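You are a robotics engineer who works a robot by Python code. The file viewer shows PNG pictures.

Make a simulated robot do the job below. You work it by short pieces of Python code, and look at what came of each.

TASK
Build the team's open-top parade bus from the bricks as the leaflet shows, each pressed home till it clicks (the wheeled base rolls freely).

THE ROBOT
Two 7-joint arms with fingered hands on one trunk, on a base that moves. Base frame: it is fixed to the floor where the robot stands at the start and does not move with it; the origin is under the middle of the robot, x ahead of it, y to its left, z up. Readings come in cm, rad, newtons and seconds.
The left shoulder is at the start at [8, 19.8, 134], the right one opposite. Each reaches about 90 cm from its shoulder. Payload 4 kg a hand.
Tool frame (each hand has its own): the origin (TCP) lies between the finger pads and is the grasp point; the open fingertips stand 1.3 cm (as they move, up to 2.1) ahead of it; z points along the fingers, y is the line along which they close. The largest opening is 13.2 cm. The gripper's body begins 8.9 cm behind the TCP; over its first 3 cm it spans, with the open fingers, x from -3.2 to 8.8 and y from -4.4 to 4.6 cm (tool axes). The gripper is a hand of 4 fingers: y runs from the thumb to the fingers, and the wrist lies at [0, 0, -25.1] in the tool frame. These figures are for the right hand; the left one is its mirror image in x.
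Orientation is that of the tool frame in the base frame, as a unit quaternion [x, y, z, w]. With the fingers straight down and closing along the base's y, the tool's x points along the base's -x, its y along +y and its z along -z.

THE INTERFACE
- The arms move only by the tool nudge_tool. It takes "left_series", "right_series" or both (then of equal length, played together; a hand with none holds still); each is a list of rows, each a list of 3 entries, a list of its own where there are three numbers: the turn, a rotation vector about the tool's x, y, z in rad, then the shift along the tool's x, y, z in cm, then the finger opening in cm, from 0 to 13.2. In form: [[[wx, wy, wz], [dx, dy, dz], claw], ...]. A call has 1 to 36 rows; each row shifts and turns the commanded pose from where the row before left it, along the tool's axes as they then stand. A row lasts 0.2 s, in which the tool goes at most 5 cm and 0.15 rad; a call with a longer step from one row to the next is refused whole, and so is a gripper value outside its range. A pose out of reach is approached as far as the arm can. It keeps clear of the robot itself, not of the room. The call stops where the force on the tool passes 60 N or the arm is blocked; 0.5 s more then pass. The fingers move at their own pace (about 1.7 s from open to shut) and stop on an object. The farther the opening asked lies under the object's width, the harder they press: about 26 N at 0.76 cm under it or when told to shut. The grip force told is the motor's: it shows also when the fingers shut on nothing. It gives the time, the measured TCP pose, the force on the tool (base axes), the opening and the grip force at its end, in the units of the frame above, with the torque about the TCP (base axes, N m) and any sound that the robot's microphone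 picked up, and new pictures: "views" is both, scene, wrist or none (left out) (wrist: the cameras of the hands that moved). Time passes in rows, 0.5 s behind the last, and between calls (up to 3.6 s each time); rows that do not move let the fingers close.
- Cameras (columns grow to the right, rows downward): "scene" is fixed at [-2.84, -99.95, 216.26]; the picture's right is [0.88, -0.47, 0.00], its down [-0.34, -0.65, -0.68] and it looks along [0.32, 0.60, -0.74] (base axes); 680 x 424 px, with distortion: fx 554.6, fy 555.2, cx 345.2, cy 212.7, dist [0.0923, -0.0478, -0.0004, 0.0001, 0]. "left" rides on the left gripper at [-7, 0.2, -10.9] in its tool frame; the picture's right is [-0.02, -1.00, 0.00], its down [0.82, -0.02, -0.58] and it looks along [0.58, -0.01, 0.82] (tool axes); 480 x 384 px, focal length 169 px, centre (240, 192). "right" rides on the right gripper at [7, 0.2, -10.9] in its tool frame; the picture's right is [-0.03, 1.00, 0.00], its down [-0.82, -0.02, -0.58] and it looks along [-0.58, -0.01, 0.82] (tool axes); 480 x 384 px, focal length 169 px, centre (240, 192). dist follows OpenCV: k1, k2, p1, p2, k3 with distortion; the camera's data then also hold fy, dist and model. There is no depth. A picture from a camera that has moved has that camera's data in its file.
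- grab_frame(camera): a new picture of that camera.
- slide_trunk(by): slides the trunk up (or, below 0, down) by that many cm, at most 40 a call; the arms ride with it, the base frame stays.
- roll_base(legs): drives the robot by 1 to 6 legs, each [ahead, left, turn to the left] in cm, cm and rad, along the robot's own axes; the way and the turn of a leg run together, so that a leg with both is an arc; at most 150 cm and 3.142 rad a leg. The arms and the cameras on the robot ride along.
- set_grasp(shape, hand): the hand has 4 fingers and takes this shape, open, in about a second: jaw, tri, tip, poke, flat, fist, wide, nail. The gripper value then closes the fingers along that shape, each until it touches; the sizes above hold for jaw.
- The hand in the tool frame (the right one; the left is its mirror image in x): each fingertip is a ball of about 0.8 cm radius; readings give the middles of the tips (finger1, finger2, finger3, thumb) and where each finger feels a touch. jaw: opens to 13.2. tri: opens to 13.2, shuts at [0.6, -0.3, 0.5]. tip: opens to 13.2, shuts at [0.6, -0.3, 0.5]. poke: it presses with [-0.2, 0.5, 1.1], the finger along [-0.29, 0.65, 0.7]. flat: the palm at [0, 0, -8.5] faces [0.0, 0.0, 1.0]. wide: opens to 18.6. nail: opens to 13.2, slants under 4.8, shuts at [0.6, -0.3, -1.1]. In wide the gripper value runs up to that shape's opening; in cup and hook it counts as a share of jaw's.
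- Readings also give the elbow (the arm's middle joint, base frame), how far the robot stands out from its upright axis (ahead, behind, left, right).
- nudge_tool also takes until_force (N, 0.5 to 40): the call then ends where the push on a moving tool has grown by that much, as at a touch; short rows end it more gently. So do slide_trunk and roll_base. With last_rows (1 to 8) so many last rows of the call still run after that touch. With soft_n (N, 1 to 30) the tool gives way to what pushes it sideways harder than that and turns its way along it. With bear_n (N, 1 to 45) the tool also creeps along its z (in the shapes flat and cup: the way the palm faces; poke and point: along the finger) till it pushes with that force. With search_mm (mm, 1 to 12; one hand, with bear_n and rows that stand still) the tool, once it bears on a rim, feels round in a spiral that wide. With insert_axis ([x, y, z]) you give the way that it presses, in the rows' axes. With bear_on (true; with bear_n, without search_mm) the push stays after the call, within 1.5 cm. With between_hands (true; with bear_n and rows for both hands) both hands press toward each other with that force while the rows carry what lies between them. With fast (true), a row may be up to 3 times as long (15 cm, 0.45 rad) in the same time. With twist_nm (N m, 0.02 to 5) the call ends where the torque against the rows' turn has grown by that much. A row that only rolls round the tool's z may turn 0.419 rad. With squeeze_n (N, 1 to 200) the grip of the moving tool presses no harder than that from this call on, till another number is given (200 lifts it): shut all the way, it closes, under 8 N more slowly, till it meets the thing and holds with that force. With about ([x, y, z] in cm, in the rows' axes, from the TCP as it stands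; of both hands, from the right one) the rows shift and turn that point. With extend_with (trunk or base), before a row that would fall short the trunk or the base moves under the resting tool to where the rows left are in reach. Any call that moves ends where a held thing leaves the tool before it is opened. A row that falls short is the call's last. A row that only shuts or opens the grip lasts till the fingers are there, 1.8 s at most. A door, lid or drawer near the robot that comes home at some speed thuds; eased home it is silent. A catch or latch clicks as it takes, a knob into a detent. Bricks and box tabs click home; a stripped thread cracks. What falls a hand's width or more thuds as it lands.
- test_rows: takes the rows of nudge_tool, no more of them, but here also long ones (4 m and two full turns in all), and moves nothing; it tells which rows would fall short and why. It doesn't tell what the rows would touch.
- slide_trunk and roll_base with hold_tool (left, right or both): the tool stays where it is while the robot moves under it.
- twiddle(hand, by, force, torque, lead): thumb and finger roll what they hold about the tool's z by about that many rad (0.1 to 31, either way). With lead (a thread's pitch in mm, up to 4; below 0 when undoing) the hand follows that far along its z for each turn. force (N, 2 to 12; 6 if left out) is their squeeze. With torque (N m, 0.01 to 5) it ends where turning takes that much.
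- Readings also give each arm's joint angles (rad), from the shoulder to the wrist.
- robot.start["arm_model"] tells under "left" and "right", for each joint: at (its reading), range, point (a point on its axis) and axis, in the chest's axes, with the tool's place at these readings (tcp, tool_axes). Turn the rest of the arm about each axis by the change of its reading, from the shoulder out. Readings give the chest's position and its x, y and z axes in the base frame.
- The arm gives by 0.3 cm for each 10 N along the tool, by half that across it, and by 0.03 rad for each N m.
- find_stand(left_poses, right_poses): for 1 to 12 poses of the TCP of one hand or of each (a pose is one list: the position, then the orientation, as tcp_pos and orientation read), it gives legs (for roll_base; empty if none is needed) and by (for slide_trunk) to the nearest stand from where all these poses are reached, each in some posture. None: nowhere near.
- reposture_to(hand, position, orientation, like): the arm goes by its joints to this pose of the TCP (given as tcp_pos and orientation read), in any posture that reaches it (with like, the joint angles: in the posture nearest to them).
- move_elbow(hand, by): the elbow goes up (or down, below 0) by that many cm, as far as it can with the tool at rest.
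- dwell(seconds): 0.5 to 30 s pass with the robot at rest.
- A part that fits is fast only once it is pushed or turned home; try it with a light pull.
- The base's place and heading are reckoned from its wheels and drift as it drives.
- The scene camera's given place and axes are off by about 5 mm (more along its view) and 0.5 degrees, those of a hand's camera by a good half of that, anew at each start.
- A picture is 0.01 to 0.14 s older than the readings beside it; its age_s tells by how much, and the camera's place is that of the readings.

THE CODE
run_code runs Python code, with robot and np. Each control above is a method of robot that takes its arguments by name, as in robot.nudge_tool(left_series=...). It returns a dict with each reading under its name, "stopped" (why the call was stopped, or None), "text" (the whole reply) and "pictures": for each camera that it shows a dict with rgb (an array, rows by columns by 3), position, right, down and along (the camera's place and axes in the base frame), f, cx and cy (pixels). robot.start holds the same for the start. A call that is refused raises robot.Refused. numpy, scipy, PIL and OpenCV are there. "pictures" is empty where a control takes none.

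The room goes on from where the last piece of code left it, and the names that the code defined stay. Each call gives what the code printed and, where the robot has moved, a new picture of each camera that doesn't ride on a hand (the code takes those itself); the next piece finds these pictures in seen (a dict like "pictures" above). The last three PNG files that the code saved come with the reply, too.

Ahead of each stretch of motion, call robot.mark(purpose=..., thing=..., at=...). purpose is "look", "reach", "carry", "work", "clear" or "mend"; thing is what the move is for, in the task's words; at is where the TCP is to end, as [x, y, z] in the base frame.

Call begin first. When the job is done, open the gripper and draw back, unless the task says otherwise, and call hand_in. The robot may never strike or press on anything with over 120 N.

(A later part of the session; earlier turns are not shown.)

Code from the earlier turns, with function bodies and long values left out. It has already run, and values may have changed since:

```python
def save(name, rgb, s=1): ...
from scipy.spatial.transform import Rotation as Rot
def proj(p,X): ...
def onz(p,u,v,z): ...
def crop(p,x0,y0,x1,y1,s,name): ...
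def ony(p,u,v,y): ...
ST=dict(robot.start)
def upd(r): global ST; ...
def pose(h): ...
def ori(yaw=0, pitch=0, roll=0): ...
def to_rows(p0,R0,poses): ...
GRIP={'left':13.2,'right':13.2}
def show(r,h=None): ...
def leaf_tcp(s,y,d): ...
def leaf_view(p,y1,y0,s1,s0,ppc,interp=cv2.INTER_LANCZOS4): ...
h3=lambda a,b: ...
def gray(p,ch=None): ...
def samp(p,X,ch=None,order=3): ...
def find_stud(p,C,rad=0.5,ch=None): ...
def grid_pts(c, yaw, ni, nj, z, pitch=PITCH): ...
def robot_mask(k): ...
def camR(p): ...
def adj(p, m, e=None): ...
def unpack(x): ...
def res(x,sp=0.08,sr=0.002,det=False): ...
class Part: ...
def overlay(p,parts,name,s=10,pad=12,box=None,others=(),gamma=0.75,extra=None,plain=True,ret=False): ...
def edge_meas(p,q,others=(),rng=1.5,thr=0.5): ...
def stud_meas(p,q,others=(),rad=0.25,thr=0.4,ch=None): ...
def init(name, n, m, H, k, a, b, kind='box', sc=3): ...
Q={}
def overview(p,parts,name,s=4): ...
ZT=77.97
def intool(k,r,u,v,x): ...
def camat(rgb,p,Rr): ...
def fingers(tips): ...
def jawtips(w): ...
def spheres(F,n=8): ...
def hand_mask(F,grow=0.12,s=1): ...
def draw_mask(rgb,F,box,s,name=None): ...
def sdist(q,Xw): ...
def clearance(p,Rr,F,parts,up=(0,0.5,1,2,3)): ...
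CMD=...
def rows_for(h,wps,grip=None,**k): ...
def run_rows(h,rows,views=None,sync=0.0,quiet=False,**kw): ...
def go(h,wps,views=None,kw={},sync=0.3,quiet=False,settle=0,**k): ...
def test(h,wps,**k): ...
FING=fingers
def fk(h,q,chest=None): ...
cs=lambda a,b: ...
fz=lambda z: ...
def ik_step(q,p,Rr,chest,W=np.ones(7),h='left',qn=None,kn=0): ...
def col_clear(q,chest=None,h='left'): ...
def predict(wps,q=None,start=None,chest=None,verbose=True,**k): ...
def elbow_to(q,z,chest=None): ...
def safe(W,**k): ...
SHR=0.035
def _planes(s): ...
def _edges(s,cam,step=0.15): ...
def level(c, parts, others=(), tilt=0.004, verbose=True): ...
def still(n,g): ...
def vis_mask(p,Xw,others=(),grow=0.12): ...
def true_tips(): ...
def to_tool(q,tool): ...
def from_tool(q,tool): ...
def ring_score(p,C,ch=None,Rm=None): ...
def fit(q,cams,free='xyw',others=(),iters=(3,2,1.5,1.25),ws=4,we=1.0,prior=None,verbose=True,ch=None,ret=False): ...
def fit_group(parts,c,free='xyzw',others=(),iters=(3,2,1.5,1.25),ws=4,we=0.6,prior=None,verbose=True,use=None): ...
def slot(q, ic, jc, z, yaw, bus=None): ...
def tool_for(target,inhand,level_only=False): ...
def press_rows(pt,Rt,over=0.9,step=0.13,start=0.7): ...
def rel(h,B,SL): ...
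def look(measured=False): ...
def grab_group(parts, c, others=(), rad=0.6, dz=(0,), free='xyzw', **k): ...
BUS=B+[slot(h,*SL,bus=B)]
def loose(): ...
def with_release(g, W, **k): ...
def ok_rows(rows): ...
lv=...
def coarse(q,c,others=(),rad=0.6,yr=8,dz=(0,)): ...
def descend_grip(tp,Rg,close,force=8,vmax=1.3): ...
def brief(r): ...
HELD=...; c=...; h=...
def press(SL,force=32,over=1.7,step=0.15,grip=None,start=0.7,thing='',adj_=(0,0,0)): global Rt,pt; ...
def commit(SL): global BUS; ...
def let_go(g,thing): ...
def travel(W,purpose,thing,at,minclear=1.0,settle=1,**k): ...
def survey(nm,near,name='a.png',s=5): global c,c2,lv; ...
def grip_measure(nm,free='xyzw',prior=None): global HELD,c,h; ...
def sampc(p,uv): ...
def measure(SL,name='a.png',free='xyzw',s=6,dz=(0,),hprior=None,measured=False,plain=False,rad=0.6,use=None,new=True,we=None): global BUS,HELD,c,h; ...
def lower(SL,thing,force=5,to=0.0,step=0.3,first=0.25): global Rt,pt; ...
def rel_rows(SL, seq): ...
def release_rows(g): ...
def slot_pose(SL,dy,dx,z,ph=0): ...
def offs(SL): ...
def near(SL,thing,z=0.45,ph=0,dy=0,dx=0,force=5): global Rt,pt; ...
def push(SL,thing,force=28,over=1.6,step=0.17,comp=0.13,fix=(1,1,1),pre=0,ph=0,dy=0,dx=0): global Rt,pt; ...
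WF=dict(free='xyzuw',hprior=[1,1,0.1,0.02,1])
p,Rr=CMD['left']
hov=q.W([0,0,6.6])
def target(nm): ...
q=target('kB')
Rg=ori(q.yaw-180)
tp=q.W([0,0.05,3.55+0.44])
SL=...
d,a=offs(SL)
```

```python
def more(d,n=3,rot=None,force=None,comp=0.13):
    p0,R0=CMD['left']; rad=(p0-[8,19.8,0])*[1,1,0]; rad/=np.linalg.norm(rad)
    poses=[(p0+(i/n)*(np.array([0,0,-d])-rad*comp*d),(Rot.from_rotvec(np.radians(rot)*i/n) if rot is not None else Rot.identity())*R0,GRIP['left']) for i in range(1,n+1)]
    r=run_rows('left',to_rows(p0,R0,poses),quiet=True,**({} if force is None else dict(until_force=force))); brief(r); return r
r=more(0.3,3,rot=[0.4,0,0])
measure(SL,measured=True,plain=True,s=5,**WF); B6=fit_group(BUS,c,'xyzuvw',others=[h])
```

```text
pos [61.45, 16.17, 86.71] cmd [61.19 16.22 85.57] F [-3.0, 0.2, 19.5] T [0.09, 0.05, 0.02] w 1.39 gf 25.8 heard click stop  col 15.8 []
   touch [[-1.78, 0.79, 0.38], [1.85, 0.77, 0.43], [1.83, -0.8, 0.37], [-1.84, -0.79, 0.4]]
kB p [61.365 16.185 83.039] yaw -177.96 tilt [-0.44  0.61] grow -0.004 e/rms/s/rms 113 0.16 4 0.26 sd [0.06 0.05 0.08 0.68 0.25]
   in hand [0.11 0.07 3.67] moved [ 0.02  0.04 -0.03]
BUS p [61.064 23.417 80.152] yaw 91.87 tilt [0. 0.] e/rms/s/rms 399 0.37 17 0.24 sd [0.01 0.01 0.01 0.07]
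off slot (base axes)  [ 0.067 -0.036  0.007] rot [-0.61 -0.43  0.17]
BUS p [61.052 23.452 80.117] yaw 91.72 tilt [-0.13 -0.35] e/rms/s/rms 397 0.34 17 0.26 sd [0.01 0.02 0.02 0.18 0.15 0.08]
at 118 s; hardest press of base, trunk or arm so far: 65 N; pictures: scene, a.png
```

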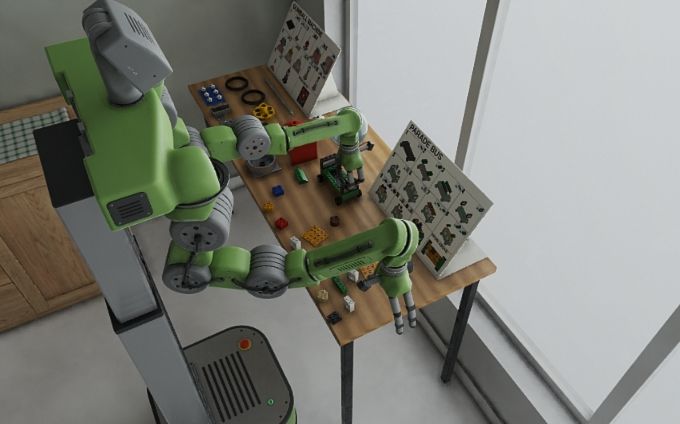

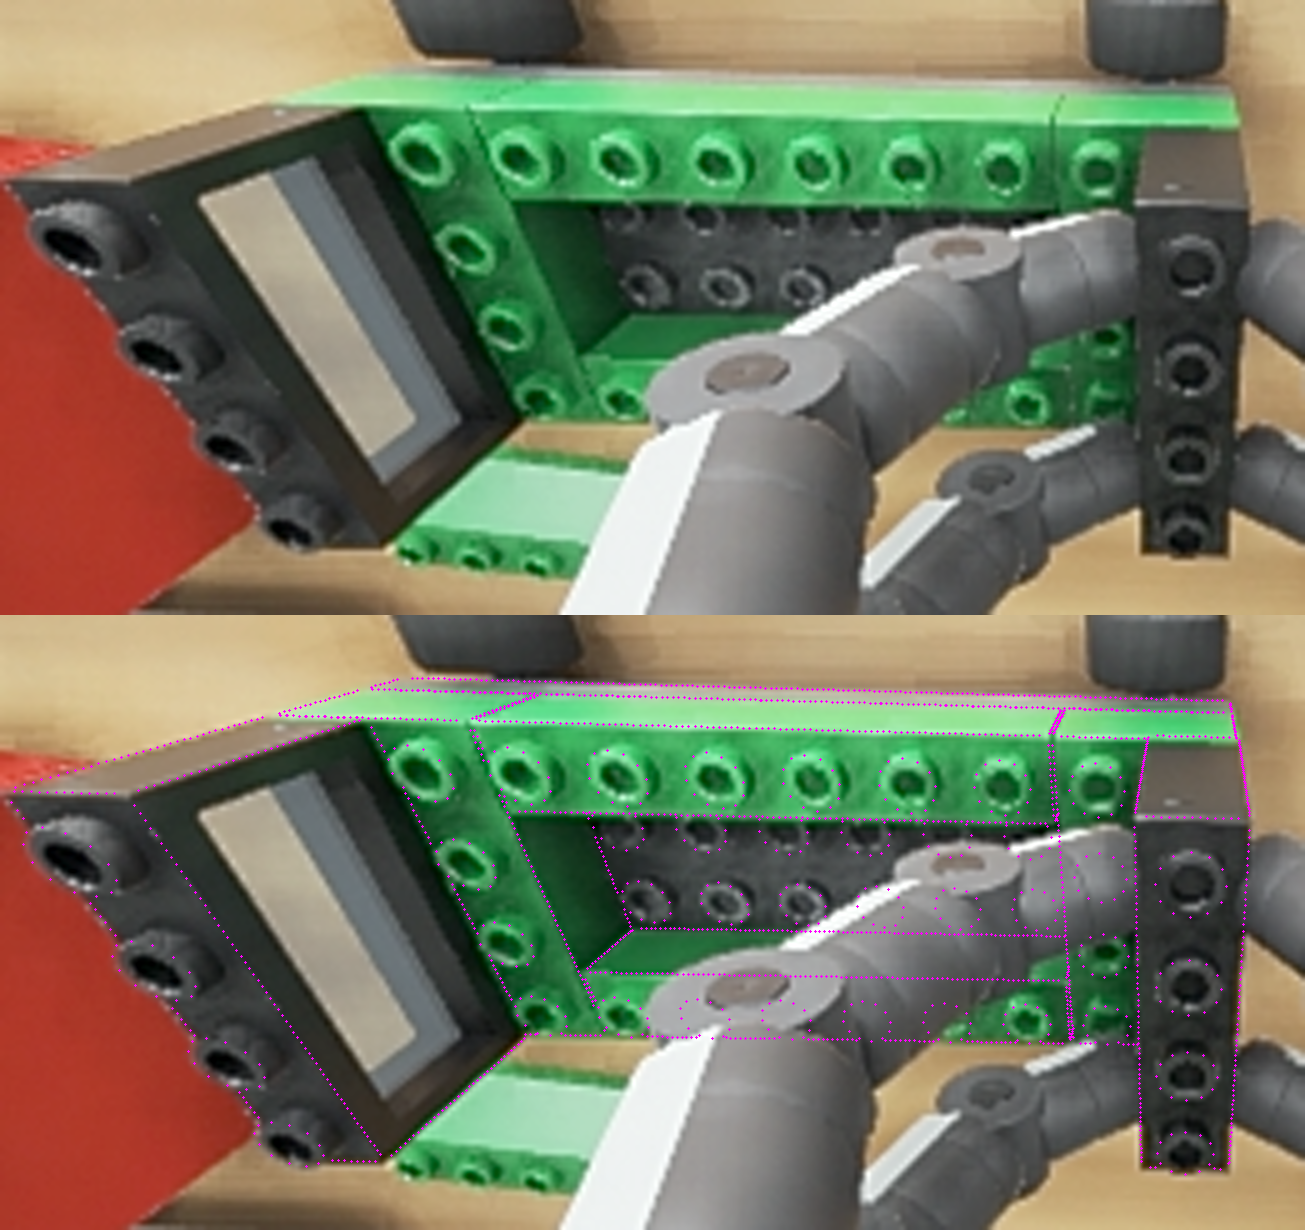

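```python
commit(SL)
let_go(2.4,'second black window')
q=Q['wA']; Rg=ori(q.yaw-180); p,Rr=CMD['left']; hov=q.W([0.6,0,8.8]); print(q.p,q.yaw)
travel([(p+[0,0,3.0],Rr),(hov+[3,1.2,2],ori(q.yaw-172)),(hov,Rg)],'reach','white window',q.p+[0,0,4],blend=1.6,settle=0)
r=upd(robot.set_grasp(shape='tip',hand='left')); GRIP['left']=13.2; print(r['left_fingertips'],r['left_gripper_width'],r['left_shape'])
c=look(); save('l.png',c['rgb'],2.5)
```

```text
pos [61.27, 16.23, 86.8] cmd [61.35 16.21 86.73] F [0.0, -0.2, 0.3] T [0.0, -0.01, 0.01] w 2.3 gf 0.1 heard None stop  col 15.6 []
[36.53249406  6.10696915 77.97      ] 106.91352790425411
q [-0.43 -0.89  1.59  0.98  0.7  -2.06  1.42] min column clearance 4.3 err 0.000 max dq 0.13
pos [36.28, 6.71, 86.9] cmd [36.33  6.69 86.81] F [0.3, 0.7, 0.2] T [0.03, -0.03, -0.02] w 2.38 gf 0.0 heard None stop  col 7.6 []
[[-1.85, 7.29, 0.56], [1.75, 7.33, 0.6], [1.87, -7.35, 0.68], [-1.81, -7.34, 0.6]] 12.66 tip
at 124 s; hardest press of base, trunk or arm so far: 65 N; pictures: scene, l.png
```

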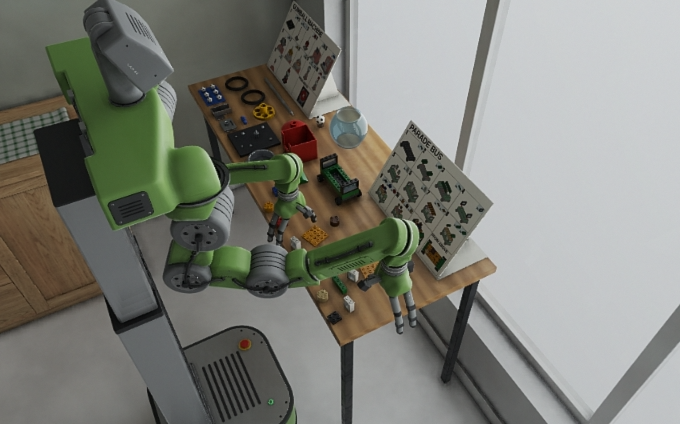

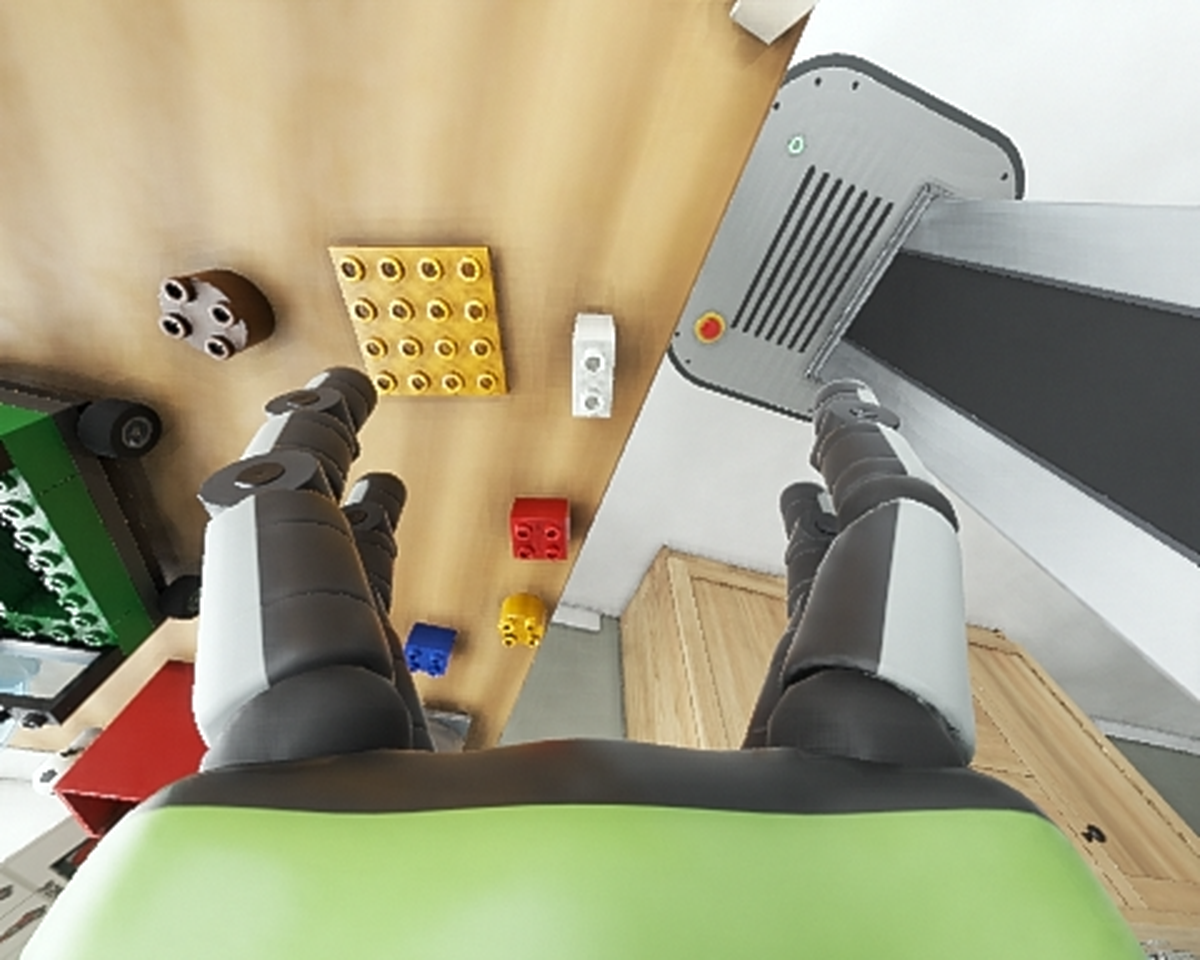

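```python
hov=q.W([0.6,0.2,6.3])
travel([(hov,Rg)],'reach','white window',q.p+[0,0,4],grip=2.5,n=8,settle=1)
print(ST['left_fingertips'],ST['left_gripper_width'])
c=look(); save('l.png',c['rgb'],3); draw_mask(c['rgb'],FING(c['tips']),(60,100,420,300),4,'a.png')
```

```text
q [-0.44 -0.87  1.56  0.92  0.64 -1.96  1.37] min column clearance 7.7 err 0.000 max dq 0.02
pos [35.98, 6.67, 84.3] cmd [36.11  6.64 84.28] F [0.3, 0.4, 0.0] T [-0.02, 0.03, 0.0] w 2.4 gf 0.0 heard None stop  col 7.8 []
[[-1.82, 1.39, 0.28], [1.79, 1.25, 0.31], [1.83, -1.27, 0.26], [-1.8, -1.9, 0.46]] 2.4
at 126 s; hardest press of base, trunk or arm so far: 65 N; pictures: scene, l.png, a.png
```

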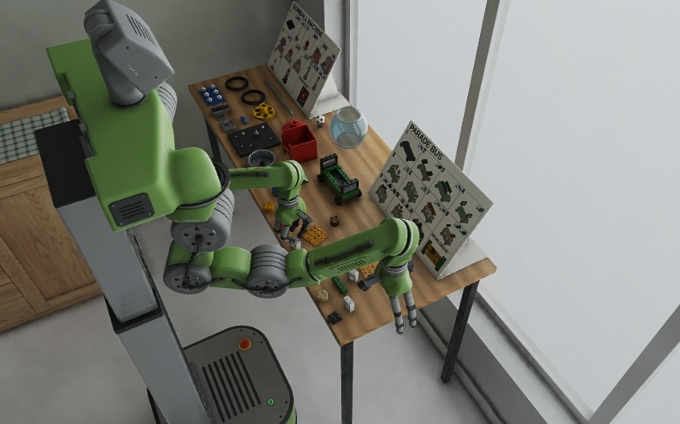

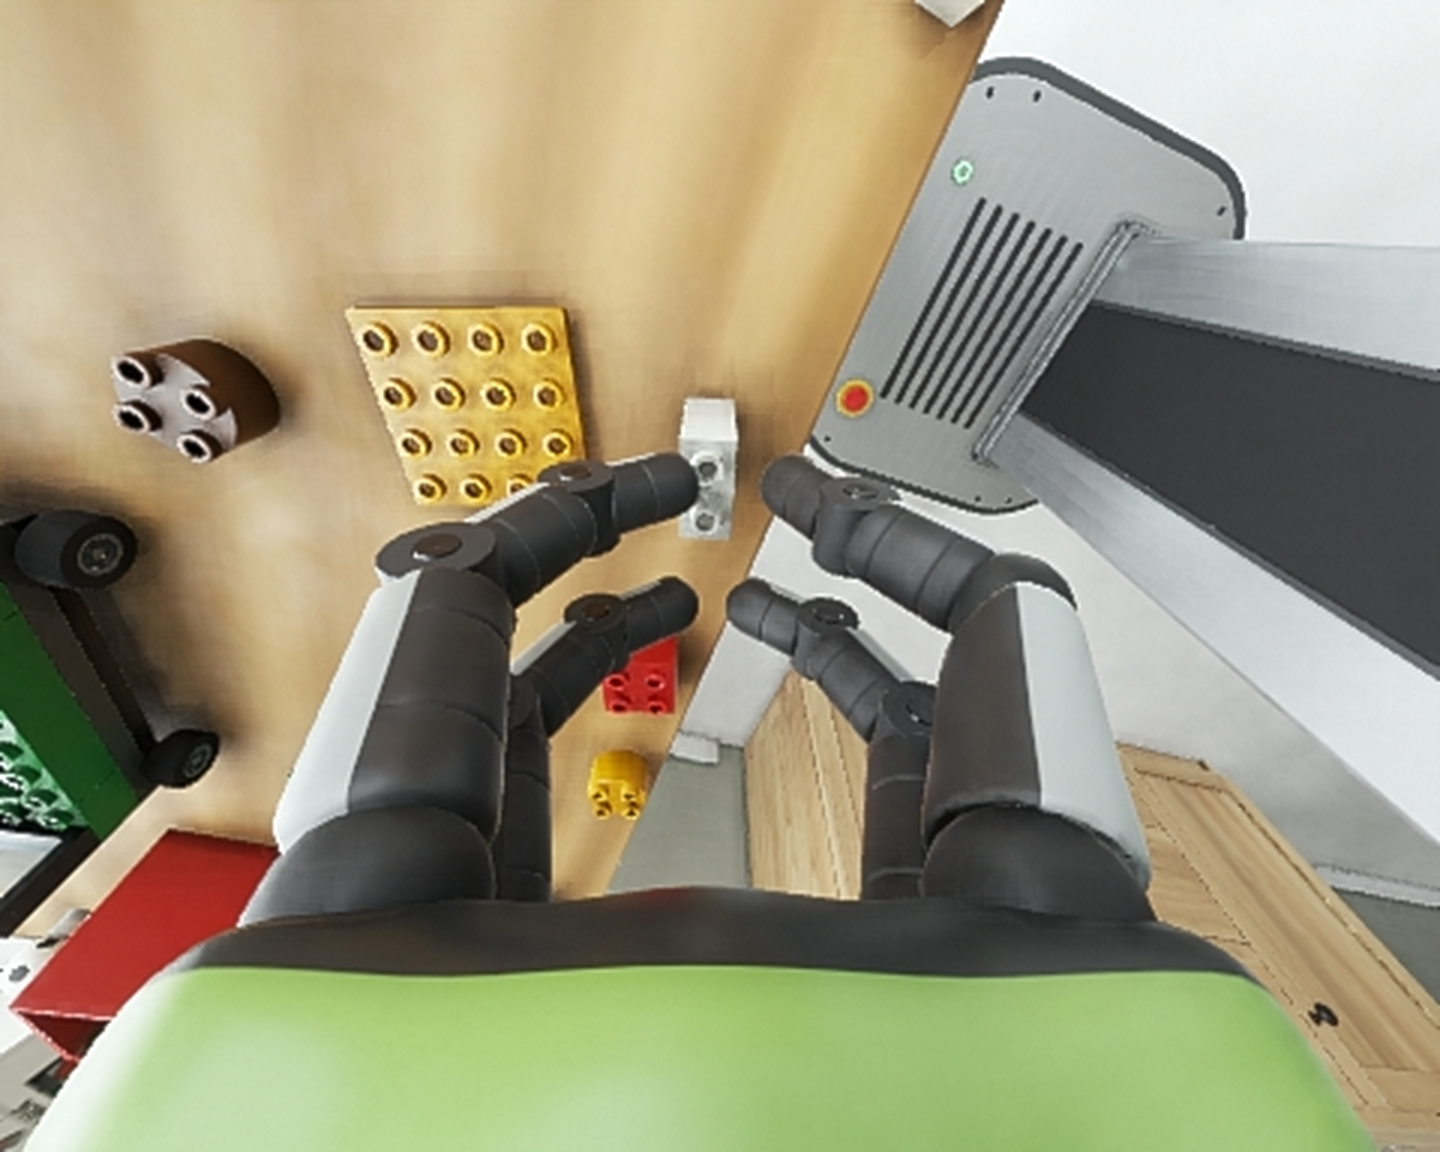

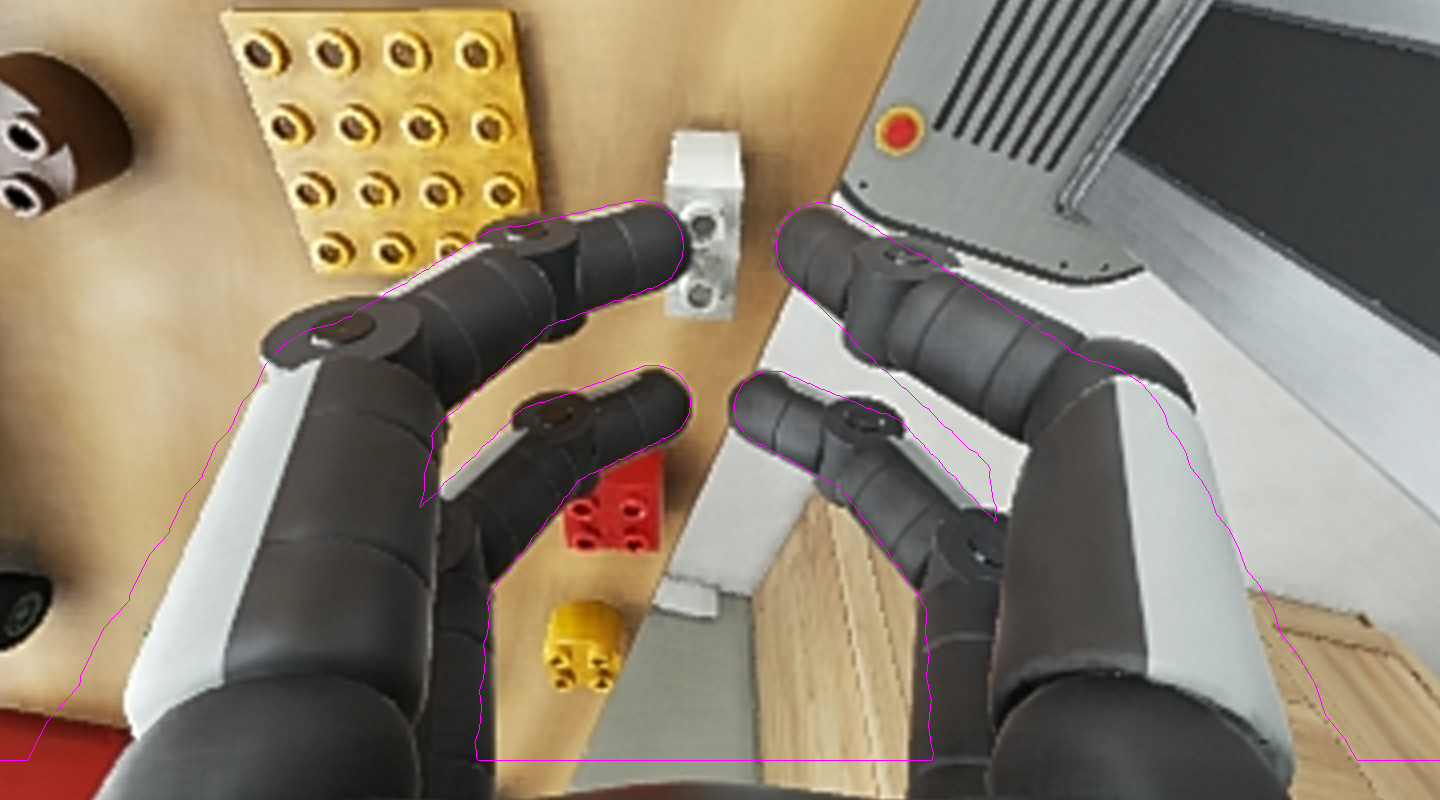

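```python
r=upd(robot.set_grasp(shape='jaw',hand='left')); GRIP['left']=13.2; print(r['left_fingertips'],r['left_gripper_width'],r['left_shape'])
survey('wA',['p4','brown','red','blue','oran'],s=4)
q=target('wA')
```

```text
[[-1.84, 7.35, 0.61], [1.76, 7.36, 0.64], [1.76, -7.29, 0.64], [-1.74, -7.29, 0.58]] 12.36 jaw
level dz 0.081 tilt [-0.0047 -0.0001] sd [0.0449 0.0032 0.0026] studs 27 rms 0.07
wA p [36.571  6.093 77.97 ] yaw 105.91 tilt [0. 0.] grow 0.035 e/rms/s/rms 108 0.21 2 0.09 sd [0.01 0.01 0.35]
   wA shift [ 0.04 -0.01] -1.0;   p4 shift [0.27 0.  ] 0.2;   brown shift [0.32 0.06] -0.1;   red shift [0.26 0.02] -0.1;
wA p [36.566  6.166 77.889] yaw 105.97 tilt [0. 0.] grow 0.033 e/rms/s/rms 108 0.14 2 0.09 sd [0.01 0.01 0.47]
at 127 s; hardest press of base, trunk or arm so far: 65 N; pictures: scene, a.png
```

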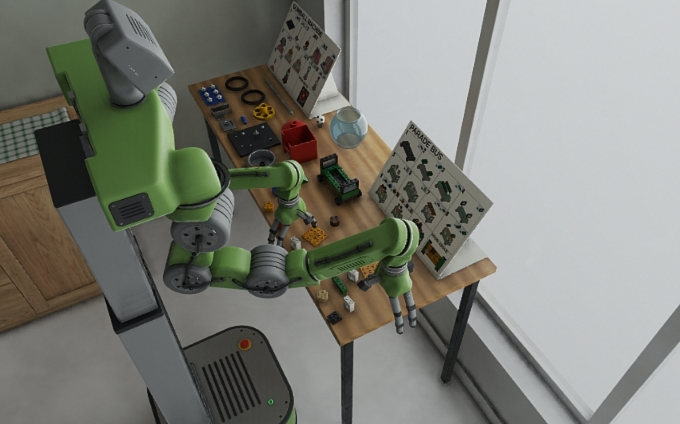

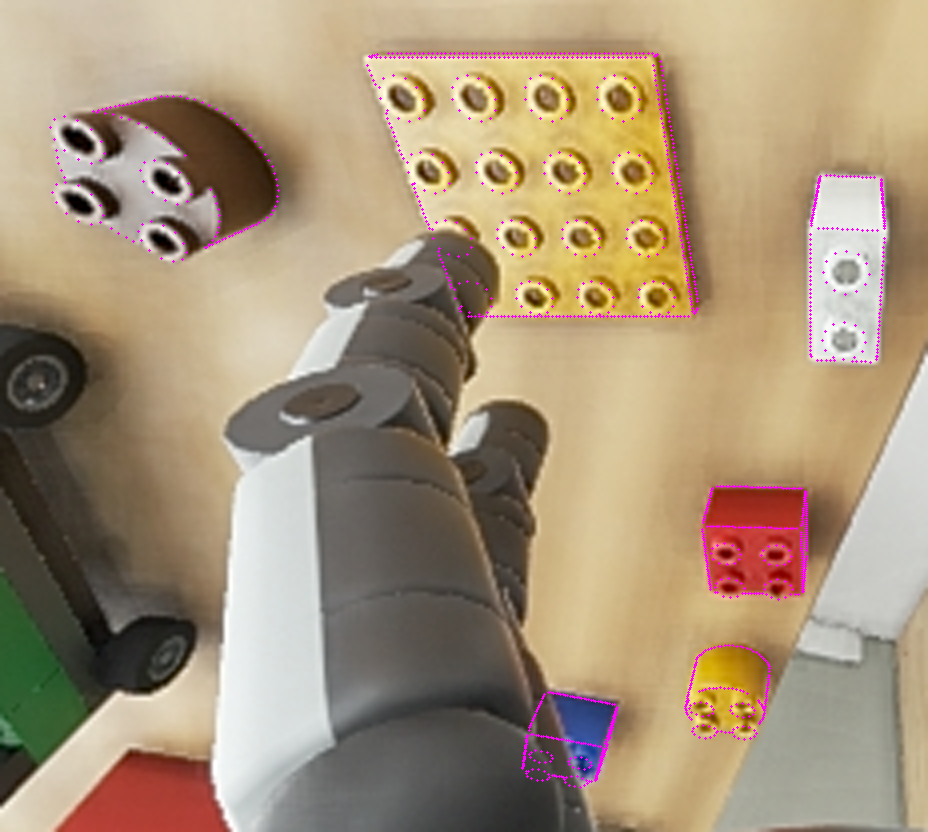

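```python
Rg=ori(q.yaw-180); tp=q.W([0,0.06,3.3+0.44]); Q['wA'].p[:2]=q.p[:2]
r=go('left',[(tp+[0,0,1.4],Rg),(tp,Rg)],n=9,grip=2.6,sync=0,quiet=True,kw=dict(until_force=5)); brief(r)
c=look(); q2=fit(q,[c],'xyw'); print(to_tool(q2,c['tool']).p,ST['left_fingertips'])
draw_mask(c['rgb'],FING(c['tips']),(190,110,290,230),9,'b.png')
if not r['stopped'] and abs(to_tool(q2,c['tool']).p[0])<0.13:
    r=run_rows('left',still(1,0.4),quiet=True); brief(r); print(ST['left_fingertips'])
    grip_measure('wA'); h6=fit(h,[c],'xyzuvw'); overlay(c,[h],'a.png',s=10)
```

```text
pos [36.64, 6.14, 81.82] cmd [36.51  6.15 81.63] F [-0.2, -0.7, -0.2] T [0.02, 0.01, -0.01] w 2.4 gf 0.2 heard None stop  col 8.3 []
wA p [36.554  6.062 77.889] yaw 97.10 tilt [0. 0.] grow 0.020 e/rms/s/rms 61 0.55 1 0.01 sd [0.02 0.02 0.94]
[-0.09700039  0.02051734  3.74      ] [[-1.82, 1.24, 0.21], [1.71, 1.24, 0.35], [1.85, -1.18, 0.26], [-1.8, -1.8, 0.3]]
pos [36.57, 6.21, 81.62] cmd [36.51  6.15 81.63] F [0.2, -1.6, -0.2] T [-0.01, -0.01, 0.03] w 0.96 gf 20.7 heard None stop  col 8.3 []
   touch [[-1.56, -0.04, 0.08], [1.44, 0.43, 0.69], [1.51, 0.21, 0.14], [-1.62, -0.72, 0.36]]
[[-1.84, 0.39, 0.09], [1.77, 0.8, 0.14], [1.9, -0.21, 0.0], [-1.93, -1.02, 0.32]]
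wA p [36.977  5.779 79.172] yaw 102.81 tilt [0. 0.] grow -0.008 e/rms/s/rms 32 0.37 1 0.05 sd [0.04 0.15 0.27 1.08]
   in hand [-0.49  0.35  2.46] expected z 3.74
wA p [37.05   5.349 80.352] yaw 103.58 tilt [ 1.22 -2.54] grow 0.016 e/rms/s/rms 48 0.43 0 0 sd [0.05 0.11 0.2  0.68 0.8  0.79]
at 131 s; hardest press of base, trunk or arm so far: 65 N; pictures: scene, b.png, a.png
```

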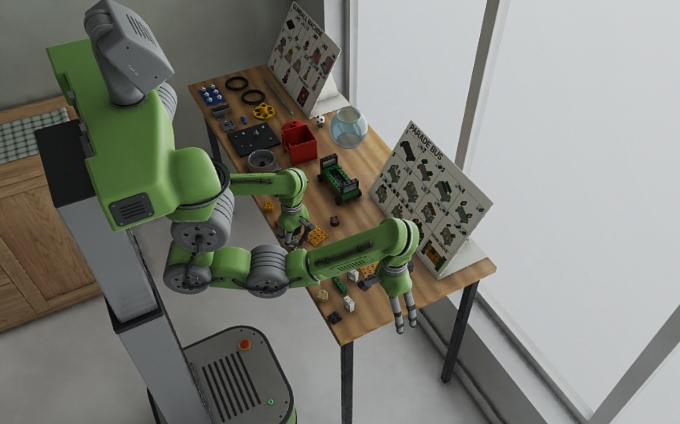

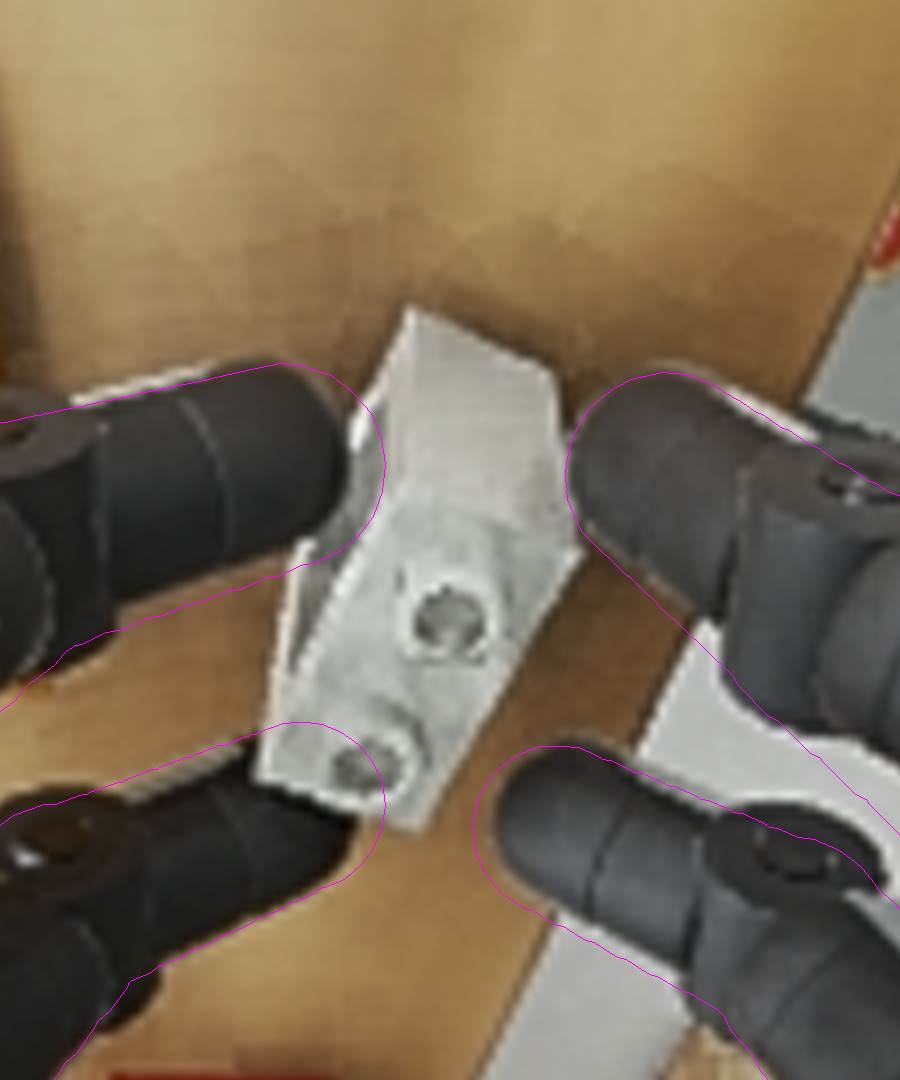

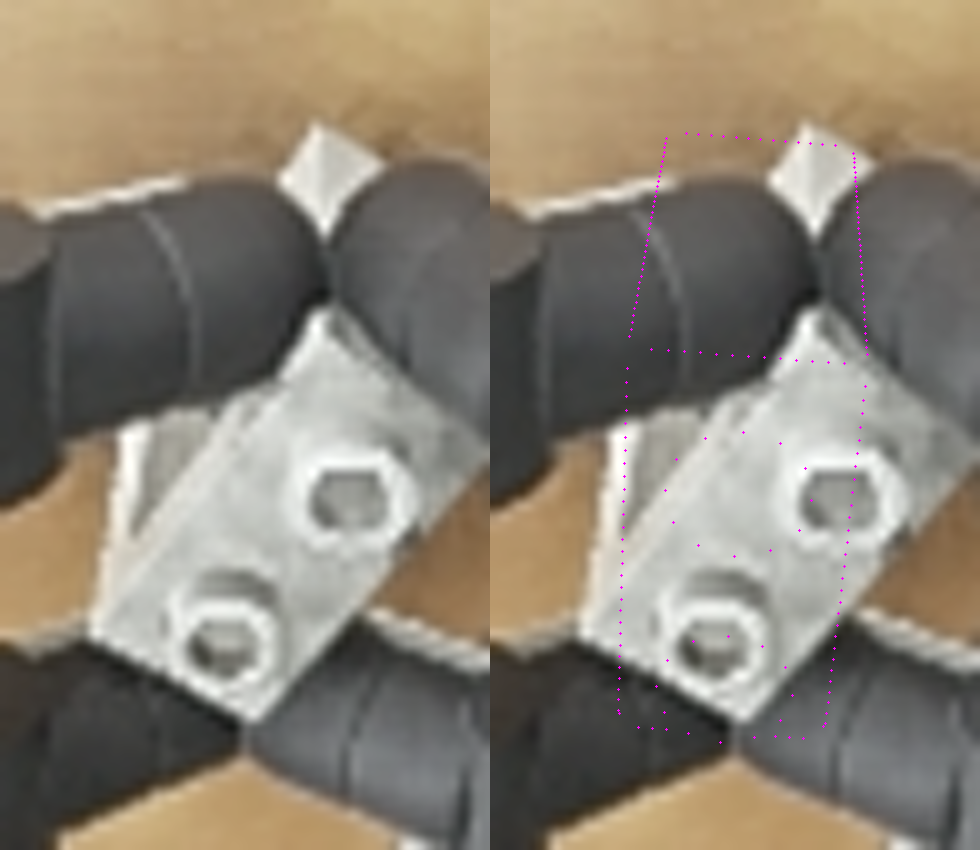

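```python
c=look()
A=onz(c,*((proj(c,h.p)[0]*0)+[0,0]),0) if False else None
im=c['rgb']; crop(c,205,125,275,225,12,'b.png')
best=None
for dyaw in range(-50,-15,5):
    g_=q.copy(); g_.R=Rot.from_euler('z',dyaw,degrees=True)*q.R
    for dz in (0,0.2):
        g_.p=q.p+[0,0,dz]; k_=coarse(g_,c,rad=0.6,yr=2); sc=ring_score(c,k_.W(k_.studs())).mean()
        if best is None or sc>best[0]: best=(sc,k_)
print(best[0],best[1].p,best[1].yaw)
h=fit(best[1],[c],'xyzw'); h6=fit(h,[c],'xyzuvw',iters=(4,3,2,1.5,1.25)); overlay(c,[h6],'a.png',s=12)
```

```text
2.8325765907150653 [36.5657539   6.26601781 78.08920434] 72.96569773055603
wA p [36.625  5.993 78.514] yaw 73.53 tilt [0. 0.] grow 0.000 e/rms/s/rms 68 0.46 2 0.18 sd [0.04 0.11 0.18 0.5 ]
wA p [36.646  5.951 78.456] yaw 73.89 tilt [-0.53  1.07] grow 0.003 e/rms/s/rms 59 0.46 2 0.2 sd [0.04 0.1  0.19 0.63 0.51 0.54]
at 131 s; hardest press of base, trunk or arm so far: 65 N; pictures: b.png, a.png
```

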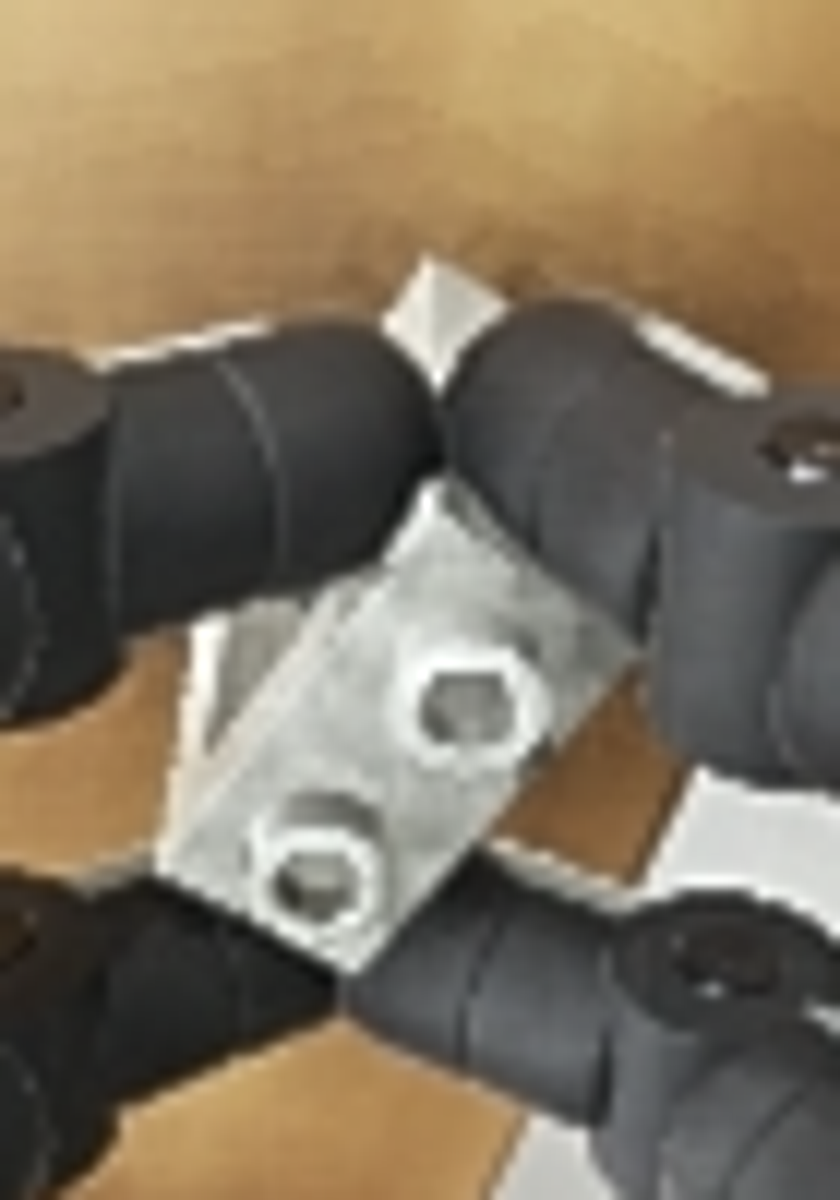

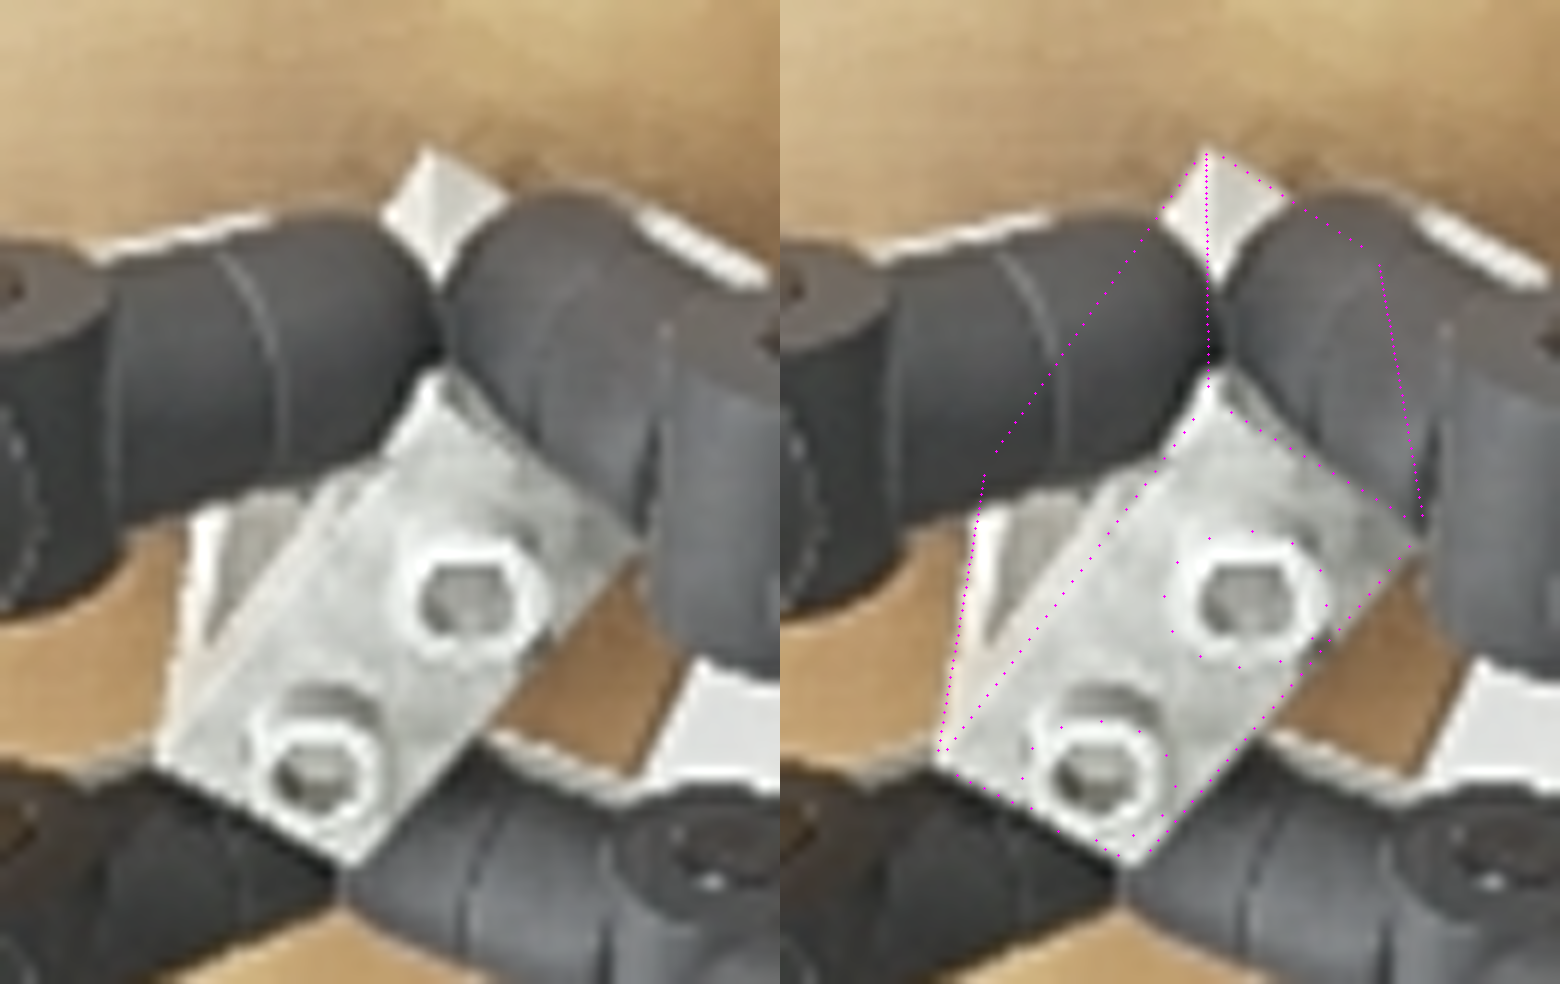

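```python
def fitg(q,cams,free,grow,**k):
    # fit with the edge growth pinned near a known value
    global SHR
    old=SHR; SHR=0.035-grow
    try: return fit(q,cams,free,**k)
    finally: SHR=old
h2=h.copy(); h2.p=h.p+(h.p-c['position'])*(0.3/13)
for pr in [0.08,0.15]:
    hh=fitg(h2,[c],'xyzw',0.033,prior=[1,1,pr,1]); print(to_tool(hh,c['tool']).p)
HELD=to_tool(hh,c['tool']); overlay(c,[hh],'a.png',s=12)
tips=np.array(ST['left_fingertips']); op=tips.copy(); op[:,1]=[1.6,1.6,-1.6,-1.6]; op[:,2]=0.42
for ic in (3,7):
    for yw in (0,180):
        SL=(ic,3.5,1.92,yw); pt,Rt=tool_for(slot(HELD,*SL),HELD)
        print(ic,yw,pt.round(1),Rt.as_euler('zyx',degrees=True).round(0),clearance(pt,Rt,fingers(tips),BUS),clearance(pt,Rt,fingers(op),BUS+[slot(HELD,*SL)]))
```

```text
wA p [36.571  6.153 78.251] yaw 73.13 tilt [0. 0.] grow -0.003 e/rms/s/rms 47 0.41 2 0.21 sd [0.02 0.06 0.1  0.52]
[-0.01367741  0.06184762  3.37868238]
wA p [36.583  6.113 78.313] yaw 73.31 tilt [0. 0.] grow -0.007 e/rms/s/rms 49 0.43 2 0.21 sd [0.03 0.08 0.13 0.54]
[-0.05560749  0.06192114  3.31659813]
3 0 [63.3 26.7 86.3] [-125.    0.  180.] {'kA': -0.31, 'l6A': 1.75, 'gA': 1.93, 'l6B': 3.0} {'kA': -0.37, 'wA': -0.03, 'gA': 1.65, 'l6A': 1.65}
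3 180 [63.4 26.7 86.3] [  55.    0. -180.] {'kA': -0.07, 'gA': 1.75, 'l6A': 1.9, 'l6B': 3.07} {'kA': -0.34, 'wA': -0.03, 'gA': 1.65, 'l6A': 1.65}
7 0 [63.5 20.3 86.3] [-125.    0.  180.] {'kB': -0.07, 'gB': 1.75, 'l6A': 1.9, 'l6B': 3.0} {'kB': -0.34, 'wA': -0.03, 'gB': 1.65, 'l6A': 1.65}
7 180 [63.6 20.3 86.3] [  55.    0. -180.] {'kB': -0.35, 'l6A': 1.75, 'gB': 1.93, 'l6B': 3.07} {'kB': -0.59, 'wA': -0.03, 'gB': 1.65, 'l6A': 1.65}
at 131 s; hardest press of base, trunk or arm so far: 65 N; pictures: a.png
```

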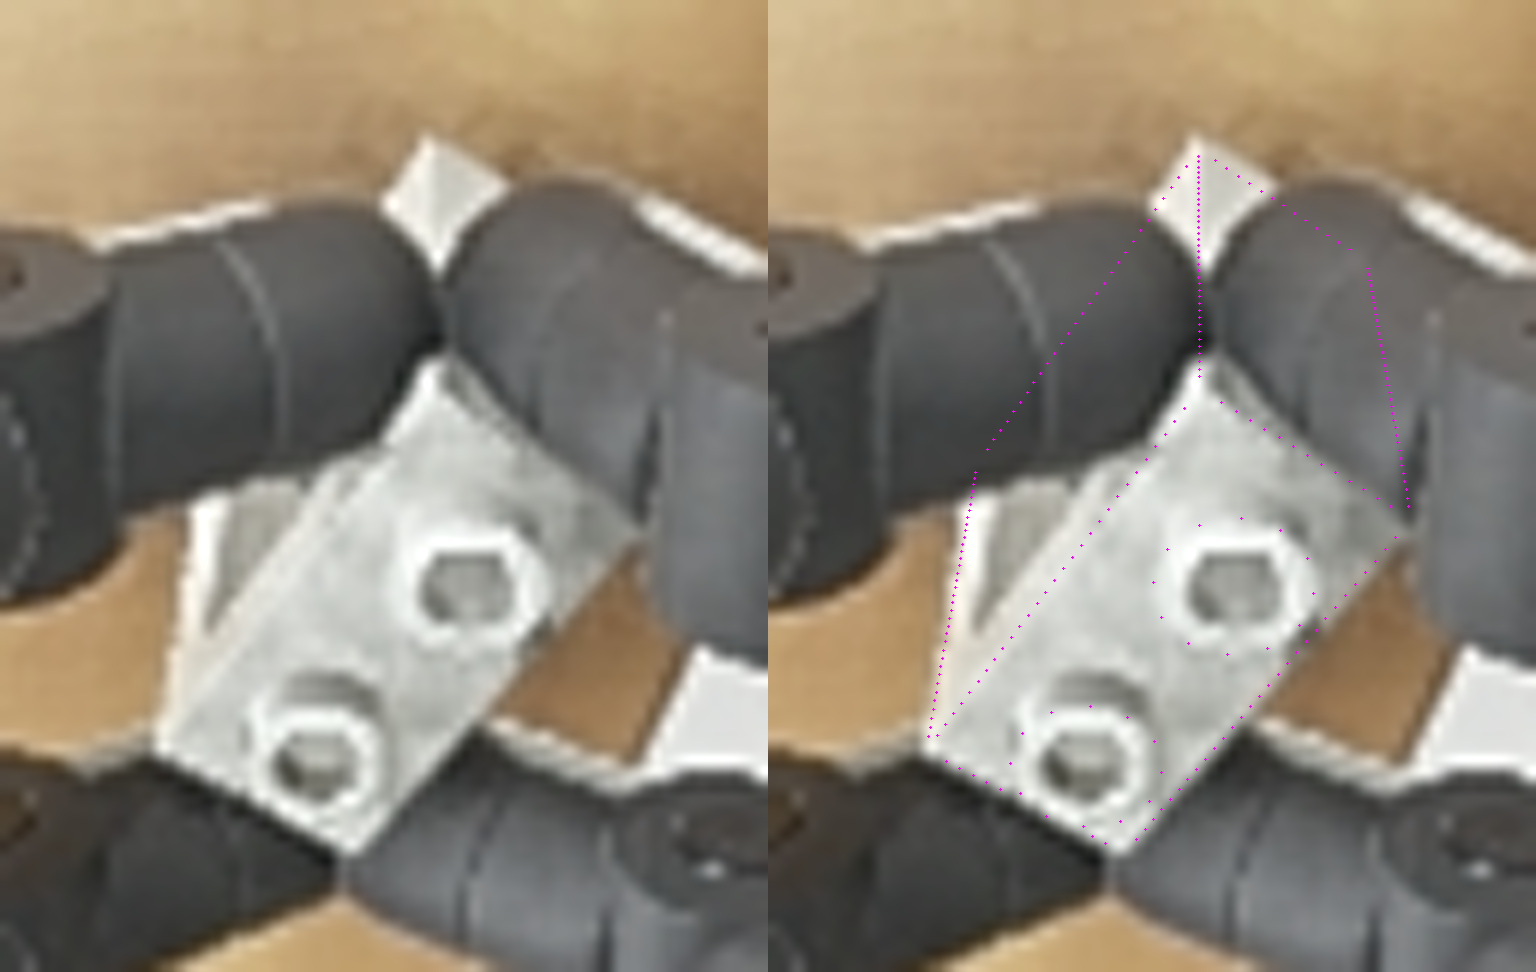

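```python
robot.mark(purpose='mend',thing='white window',at=list(CMD['left'][0]))
r=run_rows('left',[[[0,0,0],[0,0,0.13],0.4]]*5,until_force=2.5,quiet=True); brief(r)
r=run_rows('left',still(1,2.8),quiet=True); brief(r); print(ST['left_fingertips'])
c=look(); g_=from_tool(HELD,c['tool']); g_.p[2]=77.9
lv=level(c,[Q[k] for k in ['p4','brown','red']],others=loose()); g_.p[2]=ZT-lv[0]
q=fit(coarse(g_,c,rad=0.4,yr=4),[c],'xyw'); print(to_tool(q,c['tool']).p); overlay(c,[q],'a.png',s=10)
```

```text
pos [36.48, 6.12, 81.24] cmd [36.48  6.12 81.24] F [-0.2, -0.4, 1.0] T [0.01, -0.01, 0.01] w 0.87 gf 16.2 heard None stop stopped in row 5 (left hand): the force on the tool changed by as much col 8.4 []
   touch [[-1.5, -0.22, 0.09], [1.43, 0.46, 0.59], [1.51, 0.22, 0.1], [-1.72, -0.66, 0.42]]
pos [36.43, 6.11, 81.26] cmd [36.48  6.12 81.24] F [1.0, -0.4, -0.5] T [-0.01, -0.03, 0.0] w 2.87 gf 0.1 heard None stop  col 8.3 []
[[-1.77, 2.1, 0.45], [1.79, 2.2, 0.51], [1.78, -2.1, 0.5], [-1.79, -2.2, 0.5]]
level dz 0.077 tilt [-0.0054  0.004 ] sd [0.0553 0.0032 0.0028] studs 17 rms 0.08
wA p [36.534  6.043 77.893] yaw 68.61 tilt [0. 0.] grow 0.021 e/rms/s/rms 97 0.5 1 0.08 sd [0.01 0.02 0.44]
[-0.08862483  0.03060772  3.34671912]
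at 134 s; hardest press of base, trunk or arm so far: 65 N; pictures: scene, a.png
```

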